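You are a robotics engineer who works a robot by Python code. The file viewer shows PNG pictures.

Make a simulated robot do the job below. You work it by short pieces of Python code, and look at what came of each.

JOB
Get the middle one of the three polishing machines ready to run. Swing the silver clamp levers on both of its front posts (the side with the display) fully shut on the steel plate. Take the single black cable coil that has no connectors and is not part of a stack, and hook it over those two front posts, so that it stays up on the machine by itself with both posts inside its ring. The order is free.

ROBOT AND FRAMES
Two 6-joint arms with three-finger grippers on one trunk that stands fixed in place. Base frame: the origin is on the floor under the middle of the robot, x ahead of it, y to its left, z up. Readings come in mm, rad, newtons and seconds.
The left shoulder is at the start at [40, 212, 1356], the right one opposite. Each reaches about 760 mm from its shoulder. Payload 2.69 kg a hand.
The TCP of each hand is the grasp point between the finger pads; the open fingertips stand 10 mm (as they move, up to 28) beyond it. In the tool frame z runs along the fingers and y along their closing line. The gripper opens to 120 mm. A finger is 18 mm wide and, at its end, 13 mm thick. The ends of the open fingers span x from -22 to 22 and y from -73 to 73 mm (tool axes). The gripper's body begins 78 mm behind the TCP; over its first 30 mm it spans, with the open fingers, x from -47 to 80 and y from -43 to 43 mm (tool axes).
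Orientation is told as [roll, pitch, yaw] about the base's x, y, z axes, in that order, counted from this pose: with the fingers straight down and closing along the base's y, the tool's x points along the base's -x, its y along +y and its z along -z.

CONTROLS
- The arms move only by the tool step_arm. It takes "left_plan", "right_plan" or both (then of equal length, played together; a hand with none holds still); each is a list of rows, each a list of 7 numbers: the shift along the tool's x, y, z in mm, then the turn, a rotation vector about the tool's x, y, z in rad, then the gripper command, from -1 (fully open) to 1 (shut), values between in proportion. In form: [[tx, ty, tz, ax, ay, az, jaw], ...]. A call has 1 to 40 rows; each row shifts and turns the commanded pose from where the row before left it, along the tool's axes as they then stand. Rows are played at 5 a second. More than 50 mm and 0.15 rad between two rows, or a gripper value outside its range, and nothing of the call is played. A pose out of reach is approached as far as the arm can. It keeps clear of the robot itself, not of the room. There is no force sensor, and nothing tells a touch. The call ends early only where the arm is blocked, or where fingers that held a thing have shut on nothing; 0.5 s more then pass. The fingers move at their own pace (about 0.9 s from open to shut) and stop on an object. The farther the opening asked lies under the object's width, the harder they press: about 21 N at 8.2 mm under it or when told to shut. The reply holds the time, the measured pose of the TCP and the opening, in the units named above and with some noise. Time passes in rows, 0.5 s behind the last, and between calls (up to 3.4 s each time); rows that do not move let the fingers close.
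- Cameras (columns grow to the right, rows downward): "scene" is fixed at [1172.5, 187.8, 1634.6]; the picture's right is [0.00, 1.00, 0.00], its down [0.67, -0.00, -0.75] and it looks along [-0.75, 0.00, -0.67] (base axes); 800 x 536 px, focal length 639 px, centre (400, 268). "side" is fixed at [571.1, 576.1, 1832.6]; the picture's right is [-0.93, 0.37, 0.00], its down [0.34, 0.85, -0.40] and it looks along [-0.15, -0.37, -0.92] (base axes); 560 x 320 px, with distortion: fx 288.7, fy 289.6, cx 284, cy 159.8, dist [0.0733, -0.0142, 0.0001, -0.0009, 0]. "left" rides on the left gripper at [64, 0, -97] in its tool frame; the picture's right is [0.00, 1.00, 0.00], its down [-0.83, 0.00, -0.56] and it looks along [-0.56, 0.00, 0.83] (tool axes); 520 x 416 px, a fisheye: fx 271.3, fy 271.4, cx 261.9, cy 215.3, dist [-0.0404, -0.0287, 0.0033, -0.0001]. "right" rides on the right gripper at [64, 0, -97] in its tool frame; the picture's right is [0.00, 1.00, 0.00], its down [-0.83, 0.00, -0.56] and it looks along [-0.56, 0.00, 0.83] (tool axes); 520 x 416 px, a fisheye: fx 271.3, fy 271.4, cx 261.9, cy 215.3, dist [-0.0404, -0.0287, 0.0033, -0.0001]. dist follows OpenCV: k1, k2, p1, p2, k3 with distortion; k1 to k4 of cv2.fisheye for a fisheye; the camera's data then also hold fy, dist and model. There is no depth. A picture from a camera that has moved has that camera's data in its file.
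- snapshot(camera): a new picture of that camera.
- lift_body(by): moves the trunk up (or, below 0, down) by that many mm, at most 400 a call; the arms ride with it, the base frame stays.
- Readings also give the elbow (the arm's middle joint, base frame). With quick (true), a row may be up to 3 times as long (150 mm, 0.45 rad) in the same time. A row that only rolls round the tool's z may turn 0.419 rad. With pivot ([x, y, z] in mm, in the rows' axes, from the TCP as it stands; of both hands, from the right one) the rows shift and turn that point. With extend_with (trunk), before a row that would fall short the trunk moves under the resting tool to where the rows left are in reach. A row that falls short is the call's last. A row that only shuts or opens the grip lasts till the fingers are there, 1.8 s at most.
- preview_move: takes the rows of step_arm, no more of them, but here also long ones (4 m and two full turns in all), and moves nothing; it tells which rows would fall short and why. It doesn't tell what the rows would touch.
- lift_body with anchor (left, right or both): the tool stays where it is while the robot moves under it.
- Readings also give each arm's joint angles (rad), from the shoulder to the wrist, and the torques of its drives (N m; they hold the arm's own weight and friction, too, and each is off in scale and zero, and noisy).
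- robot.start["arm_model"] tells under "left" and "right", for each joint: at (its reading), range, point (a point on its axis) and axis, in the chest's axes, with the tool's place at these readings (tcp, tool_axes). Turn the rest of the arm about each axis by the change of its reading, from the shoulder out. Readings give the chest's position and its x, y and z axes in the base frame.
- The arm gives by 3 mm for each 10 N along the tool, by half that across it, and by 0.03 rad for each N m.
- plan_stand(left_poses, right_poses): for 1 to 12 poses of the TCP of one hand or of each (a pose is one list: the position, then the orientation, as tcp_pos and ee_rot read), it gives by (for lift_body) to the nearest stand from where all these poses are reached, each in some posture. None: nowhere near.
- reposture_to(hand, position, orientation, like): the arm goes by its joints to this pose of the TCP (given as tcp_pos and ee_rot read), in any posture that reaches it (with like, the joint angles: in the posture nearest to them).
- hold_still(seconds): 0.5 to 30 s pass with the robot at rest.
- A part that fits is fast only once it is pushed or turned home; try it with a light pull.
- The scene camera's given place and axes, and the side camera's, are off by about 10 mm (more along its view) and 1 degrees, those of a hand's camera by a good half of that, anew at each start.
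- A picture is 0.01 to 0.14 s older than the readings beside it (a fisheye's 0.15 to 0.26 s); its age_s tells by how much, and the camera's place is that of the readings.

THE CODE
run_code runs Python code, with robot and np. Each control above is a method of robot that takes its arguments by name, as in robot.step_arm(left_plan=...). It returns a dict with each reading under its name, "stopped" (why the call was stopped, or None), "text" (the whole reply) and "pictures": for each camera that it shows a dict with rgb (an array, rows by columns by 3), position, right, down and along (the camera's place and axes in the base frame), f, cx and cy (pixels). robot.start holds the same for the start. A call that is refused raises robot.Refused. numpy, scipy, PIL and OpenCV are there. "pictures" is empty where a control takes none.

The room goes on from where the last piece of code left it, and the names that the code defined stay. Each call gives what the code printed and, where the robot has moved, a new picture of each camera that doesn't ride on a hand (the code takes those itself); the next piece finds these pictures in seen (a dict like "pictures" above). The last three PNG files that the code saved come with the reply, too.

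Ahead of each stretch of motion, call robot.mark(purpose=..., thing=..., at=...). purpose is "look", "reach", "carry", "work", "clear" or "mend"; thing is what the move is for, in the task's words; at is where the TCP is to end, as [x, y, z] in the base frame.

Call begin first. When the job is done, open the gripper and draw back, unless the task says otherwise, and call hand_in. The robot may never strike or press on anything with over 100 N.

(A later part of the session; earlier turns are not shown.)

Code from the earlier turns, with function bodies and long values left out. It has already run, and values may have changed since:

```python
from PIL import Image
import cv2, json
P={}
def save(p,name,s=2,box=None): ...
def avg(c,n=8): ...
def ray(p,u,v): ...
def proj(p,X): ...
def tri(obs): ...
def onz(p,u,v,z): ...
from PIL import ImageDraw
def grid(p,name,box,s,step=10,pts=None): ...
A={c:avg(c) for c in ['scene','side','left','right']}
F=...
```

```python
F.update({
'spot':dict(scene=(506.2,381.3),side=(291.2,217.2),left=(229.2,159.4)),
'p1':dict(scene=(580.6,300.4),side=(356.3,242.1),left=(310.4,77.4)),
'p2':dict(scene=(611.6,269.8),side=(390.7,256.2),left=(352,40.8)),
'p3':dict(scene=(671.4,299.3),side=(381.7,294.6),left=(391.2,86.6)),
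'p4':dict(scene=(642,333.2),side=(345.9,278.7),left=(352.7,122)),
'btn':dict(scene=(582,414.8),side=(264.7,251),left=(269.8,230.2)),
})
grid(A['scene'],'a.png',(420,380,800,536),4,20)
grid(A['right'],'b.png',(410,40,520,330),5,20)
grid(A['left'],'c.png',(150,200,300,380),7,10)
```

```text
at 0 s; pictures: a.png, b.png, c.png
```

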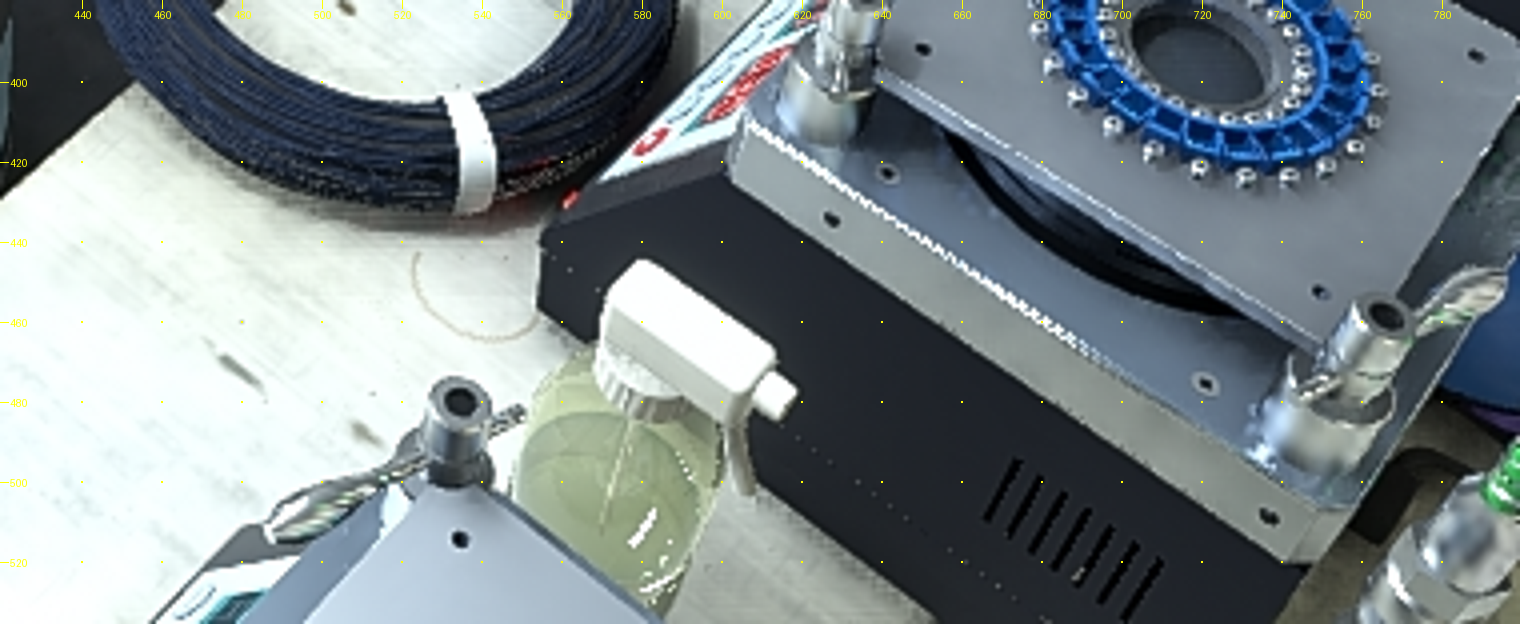

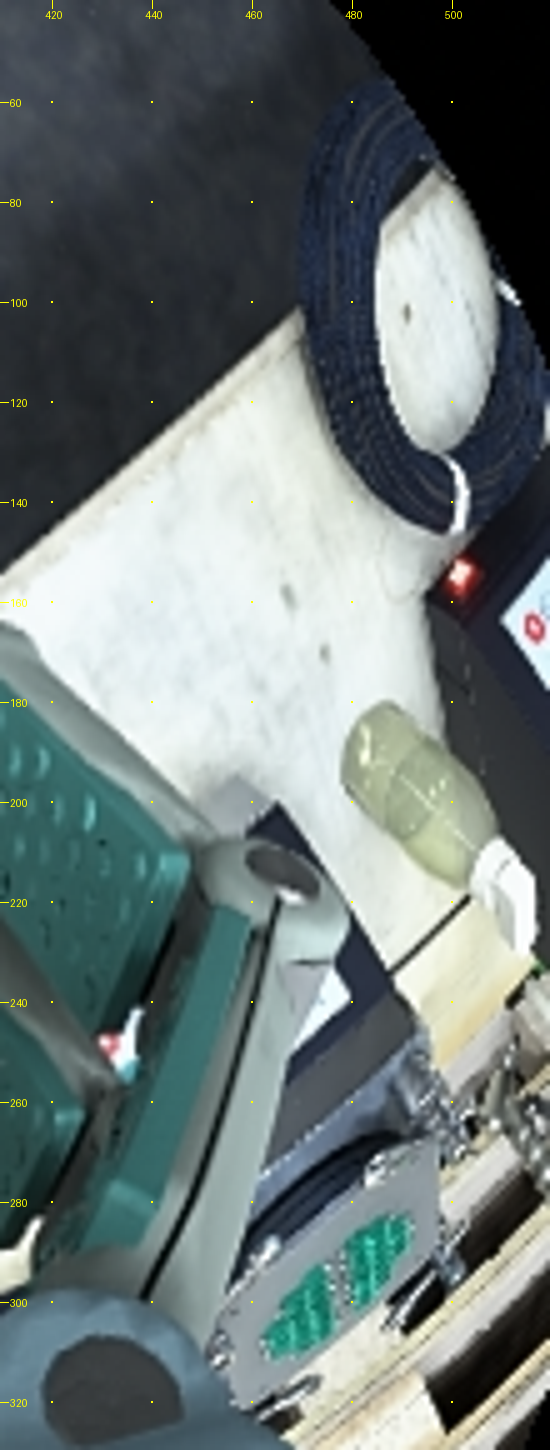

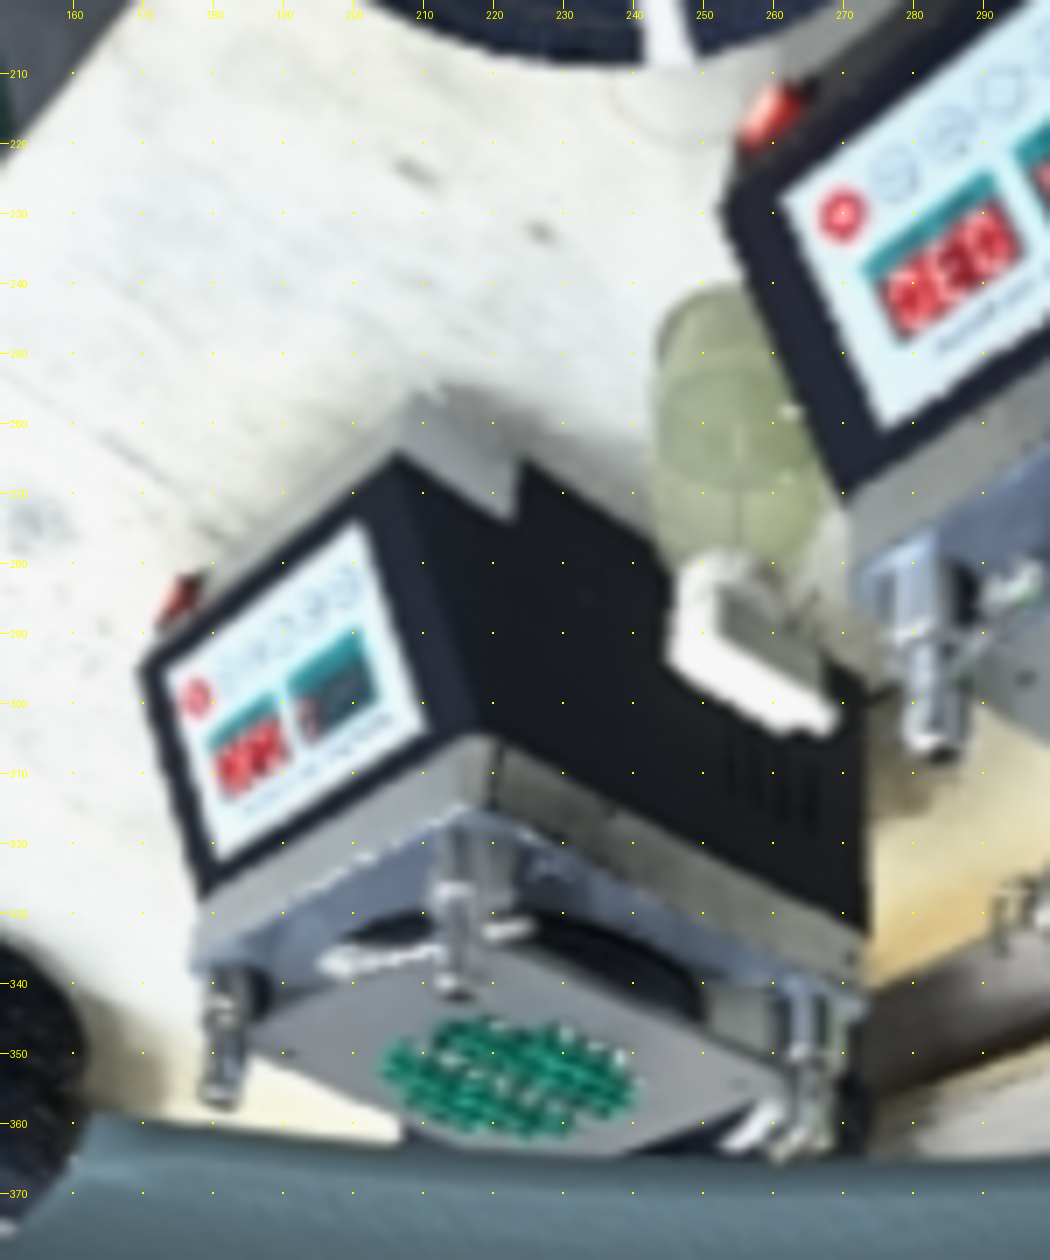

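```python
from scipy.optimize import least_squares
from scipy.spatial.transform import Rotation as Rot
def sd(x,y): return (80+x/6-.5,180+y/6-.5)
F['spot']['right']=(491,102.3)
F['btn']['right']=(516.5,165)
F.update({
'm1':dict(scene=(478.7,472),side=sd(972,230),left=(208.6,224),right=(467.2,158.6)),
'm2':dict(scene=(510.5,487.3),side=sd(952,316),left=(226.7,232.8),right=(474.6,170.3)),
'gpost':dict(scene=(534.5,479.8),side=sd(600,295),left=(214.7,341.3)),
'ghole':dict(scene=(534.5,514.3),side=sd(566,322)),
'postBR':dict(scene=(765.8,457.8),left=(330.8,334.6)),
'holeBR':dict(scene=(749.6,452.2),left=(332.4,319.2)),
'holeBL':dict(scene=(788.6,393.2),left=(378.3,292.3)),
'screw':dict(scene=(641.6,422.7),side=(238.8,272)),
})
V={c:A[c] for c in A}; CAM={c:c for c in A}
def corr(p,x):
    q=dict(p);B=np.stack([p['right'],p['down'],p['along']],1)
    B2=B@Rot.from_rotvec(x[3:]).as_matrix()
    q['position']=p['position']+B@x[:3];q['right'],q['down'],q['along']=B2.T
    return q
cams=['scene','side','left','right']
samez=[['postR','postL','postBR','gpost'],['holeR','holeL','holeBR','holeBL','ghole'],['p1','p2','p3','p4'],['spot','m1','m2']]
loose={'tipL':2,'tipR':2,'m1':1,'btn':.8}
def ba(verbose=True):
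    global X,CX,C
    names=[k for k in F if len(F[k])>1]
    X0=np.array([tri([(V[c],*uv) for c,uv in F[k].items()])[0] for k in names])
    def res(z):
        cx={c:z[6*i:6*i+6] for i,c in enumerate(cams)};Xs=dict(zip(names,z[24:].reshape(-1,3)))
        r=[]
        for v in V:
            ks=[k for k in names if v in F[k]]
            if not ks: continue
            q=corr(V[v],cx[CAM[v]])
            e=proj(q,[Xs[k] for k in ks])-np.array([F[k][v] for k in ks])
            r+=list((e/np.array([loose.get(k,.4) for k in ks])[:,None]).ravel())
        for c in cams:
            s=1 if c in('scene','side') else .55
            r+=list(cx[c]/(s*np.array([6,6,10,.01,.01,.01])))
        for g in samez:
            zs=np.array([Xs[k][2] for k in g if k in Xs]);r+=list((zs-zs.mean())/.4)
        return np.array(r)
    s=least_squares(res,np.r_[np.zeros(24),X0.ravel()],x_scale=np.r_[np.tile([1,1,1,.002,.002,.002],4),np.ones(X0.size)])
    CX={c:s.x[6*i:6*i+6] for i,c in enumerate(cams)};X=dict(zip(names,s.x[24:].reshape(-1,3)))
    C={v:corr(V[v],CX[CAM[v]]) for v in V}
    sg=np.sqrt(np.diag(np.linalg.inv(s.jac.T@s.jac)))[24:].reshape(-1,3)
    if verbose:
        print('cost',s.cost,len(s.fun)-len(s.x))
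        for c in cams: print(c,CX[c].round(3))
        for k,g in zip(names,sg): print(k,X[k].round(1),g.round(1),[float(np.linalg.norm(proj(C[v],X[k])[0]-uv).round(1)) for v,uv in F[k].items()])
np.set_printoptions(suppress=True,linewidth=150)
ba()
```

```text
cost 7.37366326049988 74
scene [-3.802  4.323  1.658  0.008 -0.001  0.003]
side [-0.895  4.186 -3.762 -0.005 -0.007 -0.009]
left [-0.775 -0.547  1.334 -0.    -0.004 -0.001]
right [ 0.8    0.011 -6.427  0.002  0.005  0.001]
postR [658.7 483.8 989.5] [3.3 3.1 3.8] [0.1, 0.1, 0.3]
postL [548.4 596.9 989.5] [3.1 3.5 3.8] [0.1, 0.1, 0.0]
holeR [660.7 509.  962.4] [3.3 3.3 3.9] [0.1, 0.3, 0.2]
holeL [573.9 595.1 962.4] [3.1 3.6 4. ] [0.0, 0.0, 0.0]
tipL [555.8 538.  967.3] [3.9 3.9 5. ] [0.2, 0.7, 0.5]
tipR [604.9 505.8 969.5] [4.  3.8 5. ] [0.2, 0.7, 0.3]
spot [468.1 370.8 743.7] [3.2 3.1 5.2] [0.1, 0.2, 0.1, 0.2]
p1 [283.  538.3 758.9] [3.4 3.7 5.6] [0.0, 0.1, 0.0]
p2 [193.3 621.7 758.9] [3.8 4.2 5.6] [0.1, 0.1, 0.1]
p3 [280.9 716.2 758.8] [3.6 4.7 5.6] [0.1, 0.1, 0.2]
p4 [371.  632.8 759. ] [3.3 4.1 5.6] [0.2, 0.1, 0.3]
btn [598.7 459.3 826.9] [3.4 3.3 4.9] [0.1, 0.1, 0.3, 0.3]
m1 [643.  305.8 743.7] [3.6 3.2 5.2] [0.4, 0.1, 0.2, 0.5]
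m2 [669.9 351.1 743.9] [3.5 3.1 5.2] [0.1, 0.2, 0.2, 0.0]
gpost [800.8 332.6 989.5] [3.8 3.  3.9] [0.2, 0.2, 0.3]
ghole [826.5 331.9 962.4] [4. 3. 4.] [0.0, 0.1]
postBR [775.4 598.4 989.6] [3.7 3.8 3.9] [0.2, 0.3]
holeBR [750.6 600.4 962.4] [3.7 3.8 4. ] [0.0, 0.1]
holeBL [664.4 686.7 962.4] [3.5 4.1 4. ] [0.0, 0.1]
screw [685.  498.8 929.3] [3.5 3.3 4.3] [0.1, 0.1]
at 0 s; pictures: none, as the robot has not moved
```

```python
def frame():
    global O,U,W
    O=(X['postR']+X['postL'])/2;O[2]=0
    U=X['postL']-X['postR'];U[2]=0;U/=np.linalg.norm(U)
    W=np.array([U[1],-U[0],0])
frame()
Z=np.array([0,0,1.])
def M(p): p=np.array(p)-O;return np.array([p@W,p@U,p[2]]).round(1)
def B(w,u,z): return O+w*W+u*U+z*Z
print(O,U,W,np.degrees(np.arctan2(W[1],W[0])))
for k in X: print(k,M(X[k]))
G={'dispTR':dict(side=(253.5,258),left=(276,260.7)),'dispTL':dict(side=(296,279.5),left=(331,222)),
'dispBL':dict(side=(300.3,266.5),left=(311.2,188)),'dispBR':dict(side=(261.6,247.2),left=(261,228.3),right=(510,163.6)),
'noseR':dict(side=(256,243),left=(252,229.3),scene=(554.5,438)),'noseL':dict(side=(307.5,268.7),left=(318.5,175)),
'deckR':dict(scene=(606,409.5),left=(272,281.5)),'deckRb':dict(scene=(601.5,422.5),left=(271,271)),
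'tailL':dict(scene=(707.5,325),side=(299.5,297),left=(365,253.5)),'tailR':dict(scene=(629,402),side=(234.5,262)),
'bulbL':dict(scene=(657,328.8),side=(286.8,271),left=(324.5,258.7)),'bulbR':dict(scene=(636,361.5),side=(262,262.7),left=(295,282.5)),
'sw':dict(side=(264.3,246.5),left=(259.7,216),right=(501.5,154))}
for k,f in G.items():
    x,e=tri([(C[c],*uv) for c,uv in f.items()]);print(k,x.round(1),M(x),e)
# torus silhouette
def sc(x,y): return (430+x/5-.5,250+y/5-.5)
def si(x,y): return (250+x/8-.5,175+y/8-.5)
def le(x,y): return (170+x/5-.5,25+y/5-.5)
sil=[('scene',sc(*q)) for q in [(60,590),(390,310),(798,640),(480,913),(120,752),(575,350),(175,570),(380,434),(665,640),(450,777),(217,665),(460,447)]]+\
[('side',si(*q)) for q in [(104,360),(370,88),(646,360),(380,640),(168,177),(190,360),(370,175),(556,370),(380,544)]]+\
[('left',le(*q)) for q in [(39,640),(320,369),(623,660),(340,923),(77,787),(131,640),(320,473),(528,650),(335,828),(450,393)]]
def tres(z):
    c=z[:3];a=np.linspace(0,2*np.pi,1441);P_=c+z[3]*np.stack([np.cos(a),np.sin(a),0*a],1)
    r=[]
    for v,uv in sil:
        o,d=ray(C[v],*uv);S=np.array([1,1,z[4]/z[5]]);d2=d*S;d2/=np.linalg.norm(d2)
        r.append(np.linalg.norm(np.cross((P_-o)*S,d2),axis=1).min()-z[4])
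    return r
s=least_squares(tres,[460,385,762,105,19,19]);print(s.x,np.round(s.fun,1),M(s.x[:3]));coil=s.x
for v,uv in [('scene',(300,535)),('scene',sc(575,350)),('scene',sc(0,845)),('left',le(0,870)),('left',le(900,0)),('side',si(0,103)),('side',si(1279,668))]:
    x=onz(C[v],*uv,743.7);print(x.round(1),M(x))
```

```text
[603.55565146 540.38660695   0.        ] [-0.6980741   0.71602552  0.        ] [0.71602552 0.6980741  0.        ] 44.27269237086173
postR [  0.  -79.  989.5]
postL [ -0.   79.  989.5]
holeR [ 19.  -62.4 962.4]
holeL [ 17.   59.9 962.4]
tipL [-35.8  31.6 967.3]
tipR [-23.1 -25.7 969.5]
spot [-215.4  -26.9  743.7]
p1 [-230.9  222.3  758.9]
p2 [-237.   344.6  758.9]
p3 [-108.3  351.1  758.8]
p4 [-102.   228.6  759. ]
btn [-60.  -54.7 826.9]
m1 [-135.5 -195.6  743.7]
m2 [ -84.6 -181.9  743.9]
gpost [  -3.8 -286.4  989.5]
ghole [  14.1 -304.9  962.4]
postBR [163.5 -78.4 989.6]
holeBR [147.1 -59.7 962.4]
holeBL [145.7  62.3 962.4]
screw [ 29.3 -86.6 929.3]
dispTR [636.5 472.4 883.9] [-23.9 -71.7 883.9] [0.4, 0.4]
dispTL [536.1 575.2 886. ] [-24.  72. 886.] [0.9, 0.9]
dispBL [504.9 544.5 809. ] [-67.7  71.8 809. ] [0.1, 0.1]
dispBR [605.1 441.  810.9] [-68.2 -72.3 810.9] [0.8, 0.9, 0.4]
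noseR [619.  419.4 796.7] [-73.4 -97.5 796.7] [0.4, 0.3, 0.6]
noseL [483.3 559.9 792.2] [-72.5  97.9 792.2] [1.1, 1.1]
deckR [658.8 461.9 922.3] [-15.2 -94.8 922.3] [1.3, 1.3]
deckRb [658.6 461.3 892.4] [-15.8 -95.  892.4] [0.5, 0.5]
tailL [546.8 621.3 967.5] [ 15.8  97.6 967.5] [2.0, 2.4, 0.8]
tailR [683.4 473.3 971.2] [  10.3 -103.8  971.2] [0.1, 0.1]
bulbL [554.9 548.5 968. ] [-29.2  39.8 968. ] [0.3, 1.0, 0.7]
bulbR [613.1 502.8 967. ] [-19.4 -33.6 967. ] [0.5, 0.7, 0.5]
sw [597.4 437.  770.7] [-76.6 -69.7 770.7] [1.1, 2.2, 1.5]
[454.01407215 384.74995759 762.34189398 105.44323698  20.42066581  26.00281569] [ 0.8  0.1  0.9 -1.1  0.2 -0.1 -1.5 -0.4  1.9 -0.7  0.4  1.1 -1.5 -0.3  0.  -0.1  0.5  0.4 -0.1 -0.  -0.8 -1.3 -0.   0.2  0.2  0.6  0.1  1.6 -1.
 -0.5  0.8] [-215.7   -7.   762.3]
[741.4  41.5 743.7] [-249.5 -453.5  743.7]
[319.3 463.9 743.7] [-256.9  143.7  743.7]
[544.7 233.9 743.7] [-256.1 -178.4  743.7]
[565.6 214.1 743.7] [-255.  -207.2  743.7]
[153.7 621.  743.7] [-265.8  371.7  743.7]
[578.2 202.6 743.7] [-254.  -224.2  743.7]
[129.7 649.9 743.7] [-262.8  409.2  743.7]
at 0 s; pictures: none, as the robot has not moved
```

```python
def gam(p,g=.55):
    q=dict(p);q['rgb']=(255*(p['rgb']/255.)**g).astype(np.uint8);return q
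grid(gam(A['scene']),'a.png',(435,300,600,445),8,20)
grid(gam(A['left'],.7),'b.png',(390,50,520,270),6,20)
grid(gam(A['side'],.6),'c.png',(0,90,220,320),6,20)
for nm,v,a,b in [('mid BR','scene',(761,472),(796,448)),('green FL','side',sd(600,297),sd(543,220)),('green FR','side',sd(335,172),sd(468,145)),('green BR','side',sd(110,493),sd(188,582)),('green BL','side',sd(400,645),sd(272,668)),('mid BL','left',(389,295),(373,310)),('mid BR','left',(330,326.5),(354,319.5))]:
    pa,pb=M(onz(C[v],*a,969)),M(onz(C[v],*b,969));d=pb-pa
    print(nm,pa,pb,np.hypot(*d[:2]).round(1),np.degrees(np.arctan2(d[0],abs(d[1]))).round(1))
```

```text
mid BR [167.4 -82.  969. ] [183.4 -21.  969. ] 63.1 14.7
green FL [  -2.8 -294.   969. ] [ -23.  -340.3  969. ] 50.5 -23.6
green FR [  -1.5 -446.5  969. ] [ -39.4 -395.5  969. ] 63.5 -36.6
green BR [ 161.1 -446.3  969. ] [ 177.3 -390.1  969. ] 58.5 16.1
green BL [ 161.  -288.9  969. ] [ 190.6 -334.2  969. ] 54.1 33.2
mid BL [168.3  77.4 969. ] [187.6  26.1 969. ] 54.8 20.6
mid BR [160.6 -76.1 969. ] [182.8 -23.  969. ] 57.6 22.7
at 0 s; pictures: a.png, b.png, c.png
```

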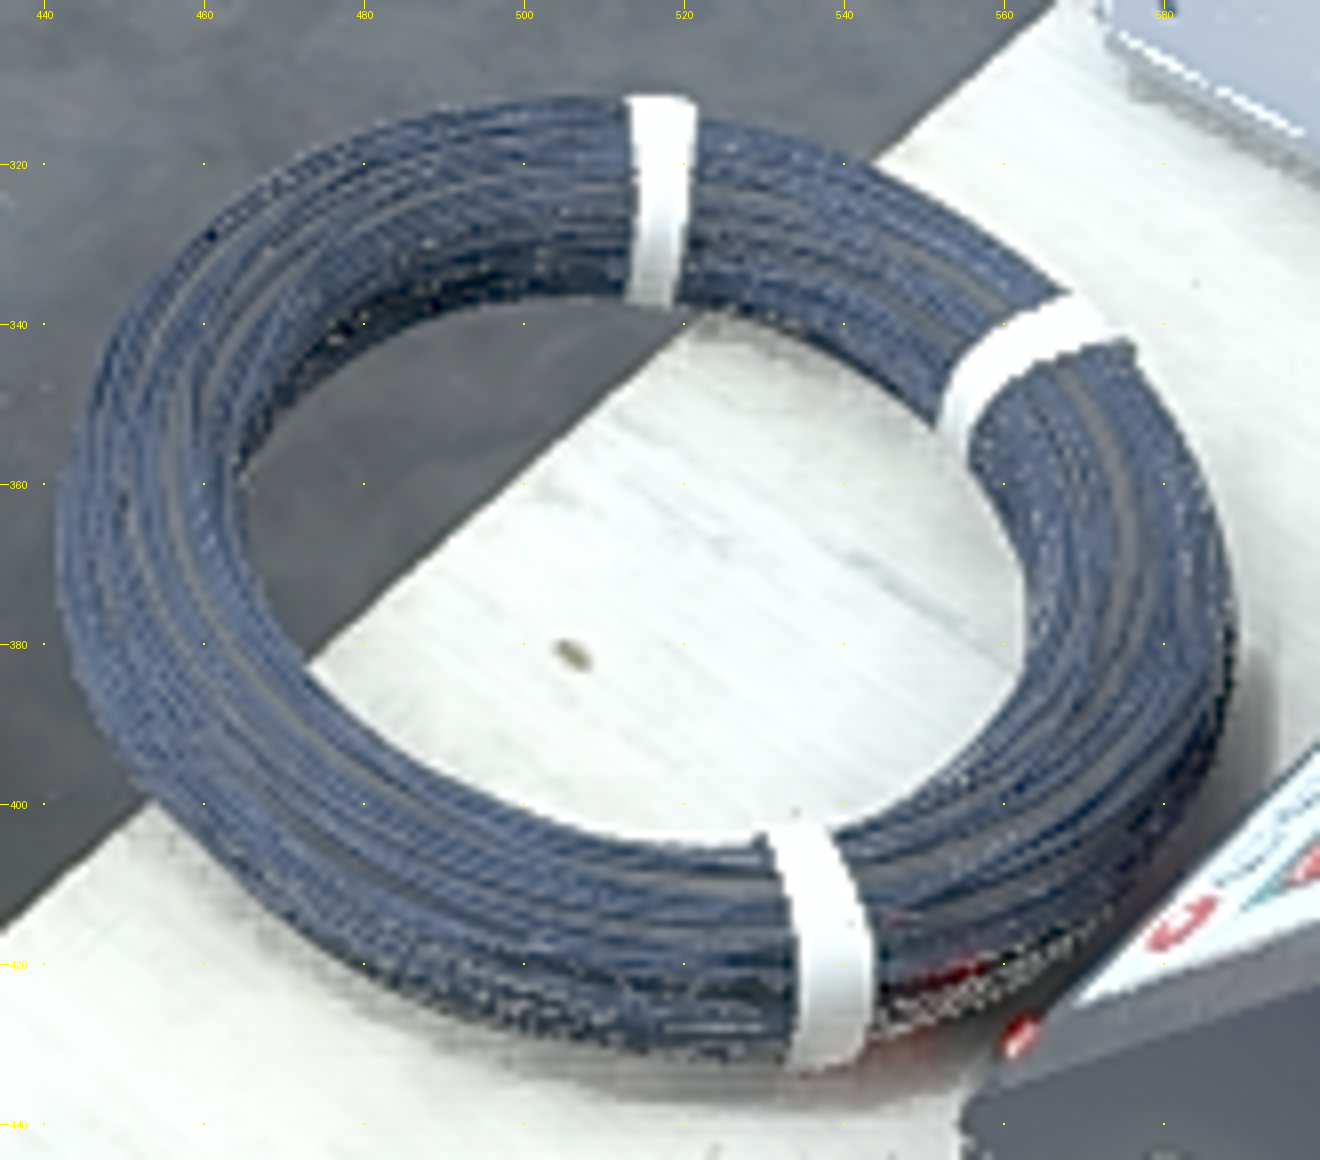

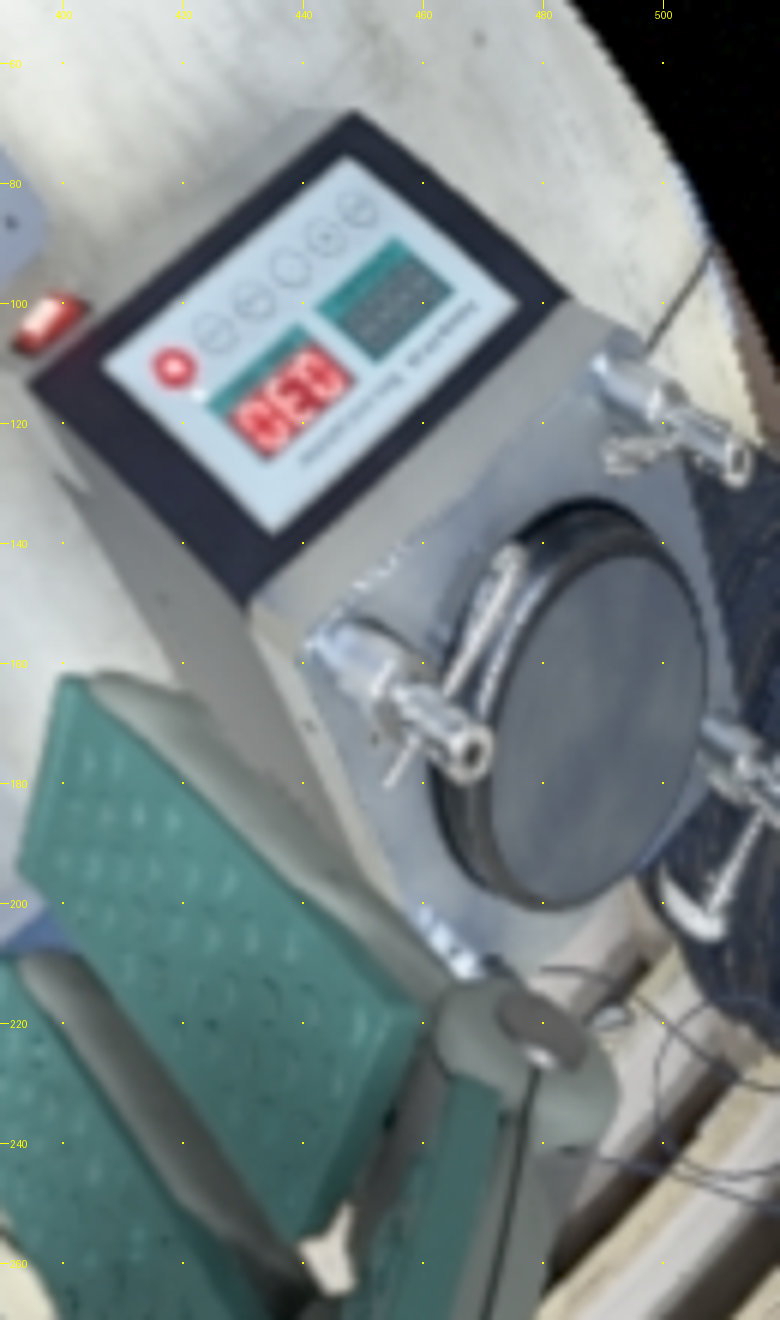

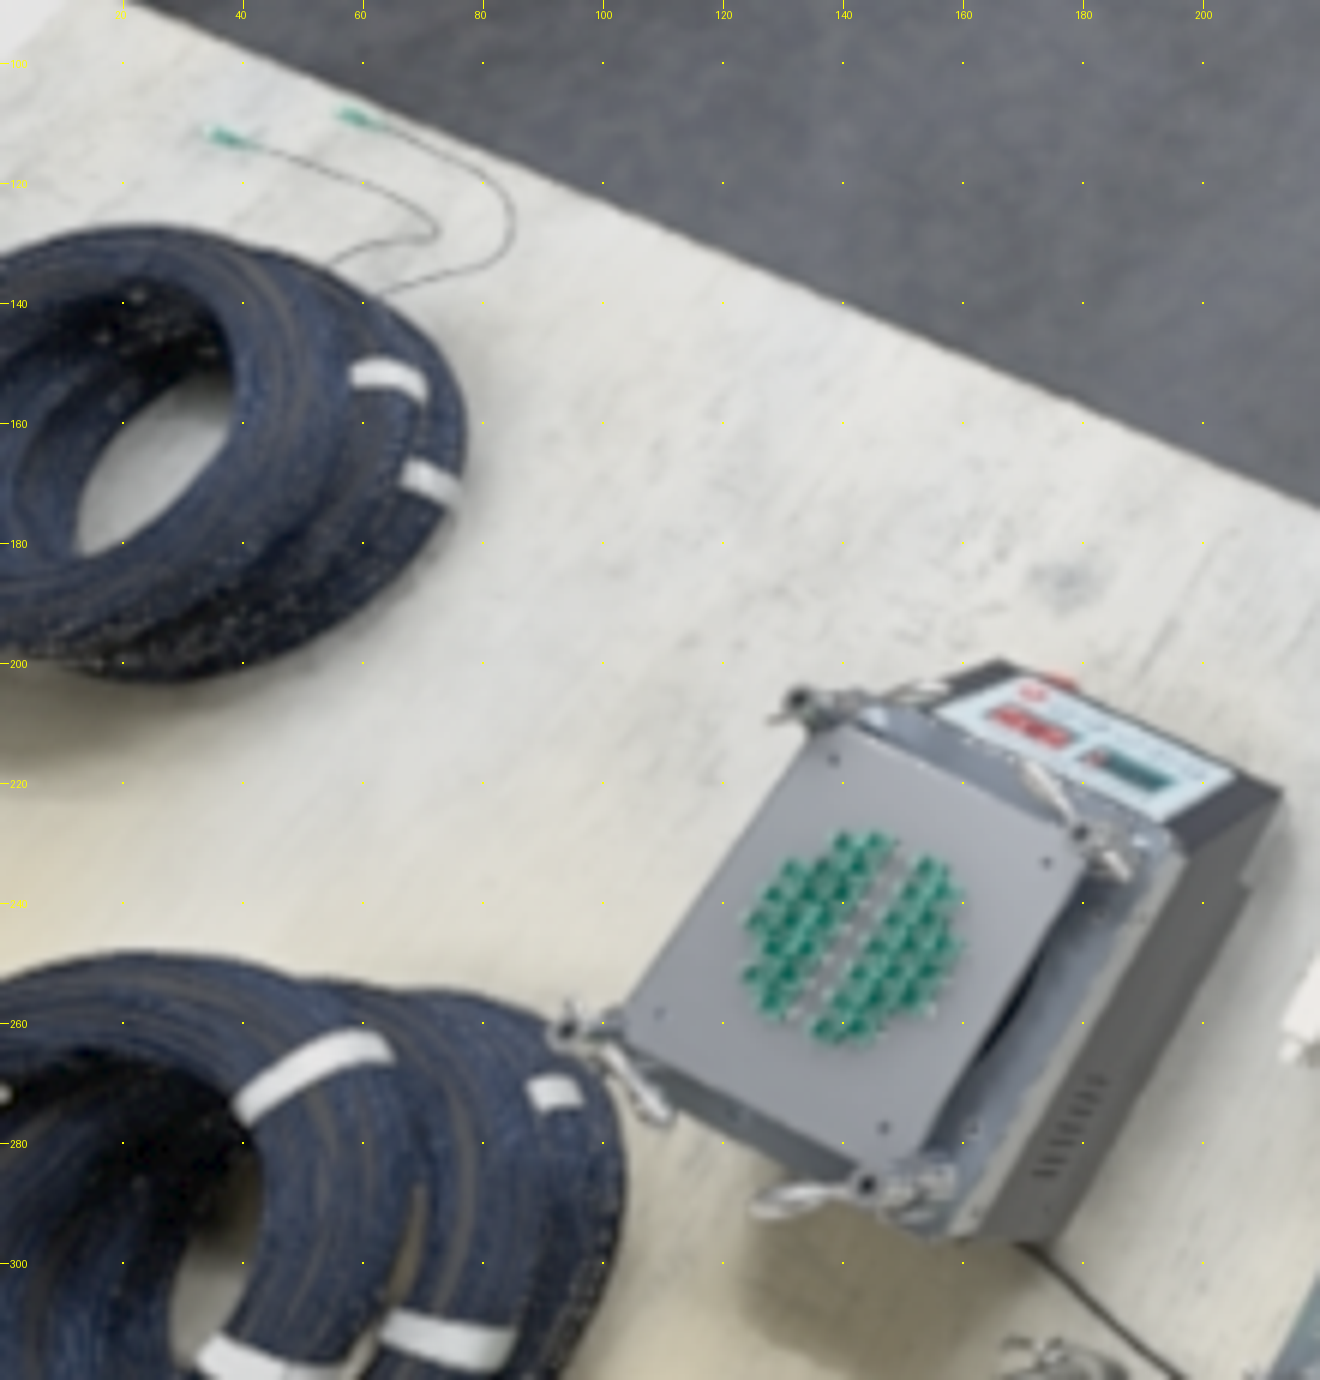

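```python
am=robot.start['arm_model']['left']
q0=np.array(am['at']);AX=np.array(am['axis']);PT=np.array(am['point']);RG=np.array(am['range'])
J6=[0,1,3,4,5,6]
def fk(q,h,full=False):
    R=np.eye(3);t=np.array([-.5,0,h]);pts=[];axs=[]
    for i in J6:
        pts.append(R@PT[i]+t);axs.append(R@AX[i])
        r=Rot.from_rotvec(AX[i]/np.linalg.norm(AX[i])*(q[i]-q0[i])).as_matrix()
        t=t+R@(PT[i]-r@PT[i]);R=R@r
    p=R@np.array(am['tcp'])+t;T=R@np.array(am['tool_axes']).T
    return (p,T,np.array(pts),np.array(axs)) if full else (p,T)
def ik(p,T,h,qi):
    def f(x):
        q=np.zeros(7);q[J6]=x;a,b=fk(q,h)
        return np.r_[a-p,200*Rot.from_matrix(b@T.T).as_rotvec()]
    s=least_squares(f,np.clip(np.array(qi)[J6],RG[J6,0]+1e-4,RG[J6,1]-1e-4),bounds=(RG[J6,0],RG[J6,1]))
    q=np.zeros(7);q[J6]=s.x;return q,np.linalg.norm(s.fun)
T0=np.diag([-1.,1,-1])
def rpy2T(e): return Rot.from_euler('xyz',e).as_matrix()@T0
def T2rpy(T): return Rot.from_matrix(T@T0.T).as_euler('xyz')
def ori(az,tilt,roll=0):
    return Rot.from_euler('ZY',[az,-tilt],degrees=True).as_matrix()@T0@Rot.from_euler('z',roll,degrees=True).as_matrix()
def interp(p,T,wps,dp=40,da=.12):
    out=[]
    for wp in wps:
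        p2,T2=wp[:2];d=wp[2] if len(wp)>2 else dp
        rv=Rot.from_matrix(T.T@T2).as_rotvec()
        n=max(1,int(np.ceil(max(np.linalg.norm(p2-p)/d,np.linalg.norm(rv)/da))))
        for i in range(1,n+1): out.append((p+(p2-p)*i/n,T@Rot.from_rotvec(rv*i/n).as_matrix()))
        p,T=p2,T2
    return out
def sim(q,h,wps):
    p,T=fk(q,h)
    for wp in wps:
        mx=0;me=0
        for a,b in interp(p,T,[wp]):
            q2,e=ik(a,b,h,q);mx=max(mx,np.abs(q2-q).max());me=max(me,e);q=q2
        p,T=wp[:2];print('  ',M(p),q.round(2),'err',round(me,1),'dq',round(mx,2),'elbow',fk(q,h,True)[2][2].round())
    return q
for h in [1200,1150,1100,1050]:
  for roll in [90,-90]:
    print(h,roll)
    Tl=ori(40,55);zt=Tl[:,2]
    Tc=ori(44,25,roll)
    sim(q0,h,[(B(-70,-40,990)-25*zt,Tl),(B(45,-45,985)-25*zt,Tl),(B(45,40,985)-25*zt,Tl),(B(-120,0,1010),Tl),(B(-340,-7,850),Tc),(B(-321,-7,762),Tc),(B(-321,-7,1000),Tc),(B(-105,0,1030),Tc),(B(-105,0,990),Tc)])
```

```text
1200 90
   [ -90.4  -38.5 1004.3] [-0.92  2.57  0.    1.69  0.45 -0.6   2.61] err 32.8 dq 0.36 elbow [ 252.  371. 1326.]
   [ 24.6 -43.5 999.3] [-1.15  2.57  0.    1.1   0.65 -0.19  2.41] err 48.4 dq 0.22 elbow [ 275.  371. 1275.]
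   [ 24.6  41.5 999.3] [-1.15  2.5   0.    1.09  0.91 -0.26  2.1 ] err 31.2 dq 0.22 elbow [ 264.  388. 1270.]
   [-120.    0. 1010.] [-0.86  2.57  0.    1.85  0.55 -0.77  2.56] err 7.5 dq 0.22 elbow [ 244.  371. 1339.]
   [-340.   -7.  850.] [-1.08  2.57  0.    2.25  0.26 -0.68  1.49] err 50.4 dq 0.08 elbow [ 269.  371. 1292.]
   [-321.   -7.  762.] [-1.15  2.57  0.    2.07  0.32 -0.47  1.43] err 87.9 dq 0.1 elbow [ 275.  371. 1275.]
   [-321.   -7. 1000.] [-0.51  2.57  0.    2.35  1.13 -0.58  0.71] err 60.9 dq 0.26 elbow [ 183.  371. 1402.]
   [-105.   -0. 1030.] [-0.83  2.57  0.    1.33  2.3  -0.58 -0.7 ] err 26.3 dq 0.26 elbow [ 239.  371. 1346.]
   [-105.   -0.  990.] [-0.92  2.57  0.    1.33  2.26 -0.49 -0.64] err 15.2 dq 0.1 elbow [ 252.  371. 1327.]
1200 -90
   [ -90.4  -38.5 1004.3] [-0.92  2.57  0.    1.69  0.45 -0.6   2.61] err 32.8 dq 0.36 elbow [ 252.  371. 1326.]
   [ 24.6 -43.5 999.3] [-1.15  2.57  0.    1.1   0.65 -0.19  2.41] err 48.4 dq 0.22 elbow [ 275.  371. 1275.]
   [ 24.6  41.5 999.3] [-1.15  2.5   0.    1.09  0.91 -0.26  2.1 ] err 31.2 dq 0.22 elbow [ 264.  388. 1270.]
   [-120.    0. 1010.] [-0.86  2.57  0.    1.85  0.55 -0.77  2.56] err 7.5 dq 0.22 elbow [ 244.  371. 1339.]
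   [-340.   -7.  850.] [-1.03  2.57  0.    1.89  1.88 -0.19  3.  ] err 89.3 dq 0.12 elbow [ 264.  371. 1303.]
   [-321.   -7.  762.] [-1.15  2.57  0.    1.8   1.87 -0.12  3.  ] err 109.1 dq 0.11 elbow [ 275.  371. 1275.]
   [-321.   -7. 1000.] [-0.5   2.57  0.    2.11  1.92 -0.53  3.  ] err 90.1 dq 0.14 elbow [ 181.  371. 1403.]
   [-105.   -0. 1030.] [-0.83  2.57  0.    1.33  2.3  -0.58  2.44] err 43.4 dq 0.26 elbow [ 239.  371. 1346.]
   [-105.   -0.  990.] [-0.92  2.57  0.    1.33  2.27 -0.49  2.5 ] err 15.2 dq 0.1 elbow [ 252.  371. 1327.]
1150 90
   [ -90.4  -38.5 1004.3] [-0.78  2.57  0.    1.71  0.63 -0.57  2.4 ] err 30.0 dq 0.31 elbow [ 233.  371. 1305.]
   [ 24.6 -43.5 999.3] [-1.1   2.57  0.    1.04  1.13 -0.15  1.91] err 42.3 dq 0.33 elbow [ 271.  371. 1238.]
   [ 24.6  41.5 999.3] [-1.07  2.51  0.    1.04  1.36 -0.27  1.62] err 23.0 dq 0.2 elbow [ 260.  386. 1239.]
   [-120.    0. 1010.] [-0.71  2.57  0.    1.88  0.71 -0.74  2.36] err 5.1 dq 0.38 elbow [ 220.  371. 1319.]
   [-340.   -7.  850.] [-0.89  2.57  0.    2.34  0.48 -0.65  1.31] err 43.3 dq 0.08 elbow [ 248.  371. 1283.]
   [-321.   -7.  762.] [-1.15  2.57  0.    2.12  0.24 -0.57  1.5 ] err 55.9 dq 0.12 elbow [ 275.  371. 1225.]
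   [-321.   -7. 1000.] [-0.32  2.57  0.    2.33  1.47 -0.6   0.39] err 46.3 dq 0.27 elbow [ 143.  371. 1375.]
   [-105.   -0. 1030.] [-0.72  2.57  0.    1.31  2.35 -0.69 -0.78] err 28.1 dq 0.21 elbow [ 222.  371. 1317.]
   [-105.   -0.  990.] [-0.8   2.57  0.    1.33  2.31 -0.6  -0.72] err 16.1 dq 0.09 elbow [ 235.  371. 1301.]
1150 -90
   [ -90.4  -38.5 1004.3] [-0.78  2.57  0.    1.71  0.63 -0.57  2.4 ] err 30.0 dq 0.31 elbow [ 233.  371. 1305.]
   [ 24.6 -43.5 999.3] [-1.1   2.57  0.    1.04  1.13 -0.15  1.91] err 42.3 dq 0.33 elbow [ 271.  371. 1238.]
   [ 24.6  41.5 999.3] [-1.07  2.51  0.    1.04  1.36 -0.27  1.62] err 23.0 dq 0.2 elbow [ 260.  386. 1239.]
   [-120.    0. 1010.] [-0.71  2.57  0.    1.88  0.71 -0.74  2.36] err 5.1 dq 0.38 elbow [ 220.  371. 1319.]
   [-340.   -7.  850.] [-0.84  2.57  0.    1.99  1.89 -0.32  3.  ] err 82.0 dq 0.13 elbow [ 241.  371. 1293.]
   [-321.   -7.  762.] [-1.15  2.57  0.    1.79  1.87 -0.11  3.  ] err 87.4 dq 0.11 elbow [ 275.  371. 1225.]
   [-321.   -7. 1000.] [-0.32  2.57  0.    2.16  1.94 -0.61  3.  ] err 81.9 dq 0.14 elbow [ 144.  371. 1374.]
   [-105.   -0. 1030.] [-0.72  2.57  0.    1.31  2.35 -0.69  2.36] err 35.4 dq 0.21 elbow [ 222.  371. 1317.]
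   [-105.   -0.  990.] [-0.8   2.57  0.    1.33  2.31 -0.6   2.43] err 16.1 dq 0.09 elbow [ 235.  371. 1301.]
1100 90
   [ -90.4  -38.5 1004.3] [-0.65  2.57  0.    1.72  0.83 -0.54  2.18] err 30.3 dq 0.27 elbow [ 211.  371. 1278.]
   [ 24.6 -43.5 999.3] [-0.99  2.57  0.    1.05  1.57 -0.19  1.42] err 41.9 dq 0.47 elbow [ 260.  371. 1213.]
   [ 24.6  41.5 999.3] [-0.95  2.51  0.    1.04  1.65 -0.33  1.27] err 22.8 dq 0.09 elbow [ 248.  386. 1215.]
   [-120.    0. 1010.] [-0.56  2.57  0.    1.87  0.9  -0.7   2.15] err 5.8 dq 0.41 elbow [ 194.  371. 1293.]
   [-340.   -7.  850.] [-0.69  2.57  0.    2.4   0.75 -0.62  1.09] err 39.1 dq 0.08 elbow [ 217.  371. 1272.]
   [-321.   -7.  762.] [-1.03  2.57  0.    2.21  0.36 -0.62  1.4 ] err 44.5 dq 0.14 elbow [ 265.  371. 1202.]
   [-321.   -7. 1000.] [-0.15  2.57  0.    2.29  1.77 -0.66  0.08] err 39.5 dq 0.27 elbow [ 104.  371. 1339.]
   [-105.   -0. 1030.] [-0.62  2.57  0.    1.27  2.41 -0.79 -0.86] err 32.8 dq 0.21 elbow [ 205.  371. 1284.]
   [-105.   -0.  990.] [-0.7   2.57  0.    1.3   2.36 -0.71 -0.8 ] err 20.2 dq 0.08 elbow [ 218.  371. 1271.]
1100 -90
   [ -90.4  -38.5 1004.3] [-0.65  2.57  0.    1.72  0.83 -0.54  2.18] err 30.3 dq 0.27 elbow [ 211.  371. 1278.]
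   [ 24.6 -43.5 999.3] [-0.99  2.57  0.    1.05  1.57 -0.19  1.42] err 41.9 dq 0.47 elbow [ 260.  371. 1213.]
   [ 24.6  41.5 999.3] [-0.95  2.51  0.    1.04  1.65 -0.33  1.27] err 22.8 dq 0.09 elbow [ 248.  386. 1215.]
   [-120.    0. 1010.] [-0.56  2.57  0.    1.87  0.9  -0.7   2.15] err 5.8 dq 0.41 elbow [ 194.  371. 1293.]
   [-340.   -7.  850.] [-0.66  2.57  0.    2.08  1.91 -0.43  3.  ] err 73.3 dq 0.13 elbow [ 211.  371. 1278.]
   [-321.   -7.  762.] [-1.    2.57  0.    1.88  1.87 -0.23  3.  ] err 80.5 dq 0.12 elbow [ 261.  371. 1210.]
   [-321.   -7. 1000.] [-0.16  2.57  0.    2.2   1.97 -0.69  3.  ] err 74.7 dq 0.14 elbow [ 106.  371. 1338.]
   [-105.   -0. 1030.] [-0.62  2.57  0.    1.27  2.41 -0.79  2.28] err 33.4 dq 0.21 elbow [ 205.  371. 1284.]
   [-105.   -0.  990.] [-0.7   2.57  0.    1.3   2.36 -0.71  2.35] err 20.1 dq 0.08 elbow [ 218.  371. 1271.]
1050 90
   [ -90.4  -38.5 1004.3] [-0.53  2.57  0.    1.7   1.04 -0.52  1.93] err 33.5 dq 0.26 elbow [ 188.  371. 1248.]
   [ 24.6 -43.5 999.3] [-0.89  2.57  0.    1.04  1.89 -0.24  1.06] err 44.6 dq 0.49 elbow [ 247.  371. 1184.]
   [ 24.6  41.5 999.3] [-0.86  2.52  0.    0.99  1.92 -0.4   0.97] err 25.8 dq 0.07 elbow [ 239.  382. 1184.]
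   [-120.    0. 1010.] [-0.43  2.57  0.    1.84  1.09 -0.67  1.91] err 9.6 dq 0.4 elbow [ 167.  371. 1262.]
   [-340.   -7.  850.] [-0.49  2.57  0.    2.42  1.07 -0.59  0.8 ] err 37.7 dq 0.09 elbow [ 179.  371. 1254.]
   [-321.   -7.  762.] [-0.85  2.57  0.    2.29  0.6  -0.6   1.19] err 38.0 dq 0.17 elbow [ 242.  371. 1192.]
   [-321.   -7. 1000.] [-0.01  2.57  0.    2.21  2.01 -0.75 -0.17] err 46.8 dq 0.27 elbow [  71.  371. 1296.]
   [-105.   -0. 1030.] [-0.54  2.57  0.    1.21  2.46 -0.88 -0.95] err 40.5 dq 0.21 elbow [ 189.  371. 1247.]
   [-105.   -0.  990.] [-0.6   2.57  0.    1.26  2.42 -0.81 -0.88] err 27.3 dq 0.07 elbow [ 202.  371. 1237.]
1050 -90
   [ -90.4  -38.5 1004.3] [-0.53  2.57  0.    1.7   1.04 -0.52  1.93] err 33.5 dq 0.26 elbow [ 188.  371. 1248.]
   [ 24.6 -43.5 999.3] [-0.89  2.57  0.    1.04  1.89 -0.24  1.06] err 44.6 dq 0.49 elbow [ 247.  371. 1184.]
   [ 24.6  41.5 999.3] [-0.86  2.52  0.    0.99  1.92 -0.4   0.97] err 25.8 dq 0.07 elbow [ 239.  382. 1184.]
   [-120.    0. 1010.] [-0.43  2.57  0.    1.84  1.09 -0.67  1.91] err 9.6 dq 0.4 elbow [ 167.  371. 1262.]
   [-340.   -7.  850.] [-0.47  2.57  0.    2.15  1.93 -0.53  3.  ] err 63.3 dq 0.14 elbow [ 175.  371. 1257.]
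   [-321.   -7.  762.] [-0.82  2.57  0.    1.97  1.88 -0.35  3.  ] err 73.0 dq 0.12 elbow [ 237.  371. 1198.]
   [-321.   -7. 1000.] [-0.01  2.57  0.    2.21  2.01 -0.75  2.97] err 66.1 dq 0.14 elbow [  71.  371. 1296.]
   [-105.   -0. 1030.] [-0.54  2.57  0.    1.21  2.46 -0.88  2.19] err 40.5 dq 0.21 elbow [ 189.  371. 1247.]
   [-105.   -0.  990.] [-0.6   2.57  0.    1.26  2.42 -0.81  2.26] err 27.3 dq 0.07 elbow [ 202.  371. 1237.]
at 0 s; pictures: none, as the robot has not moved
```

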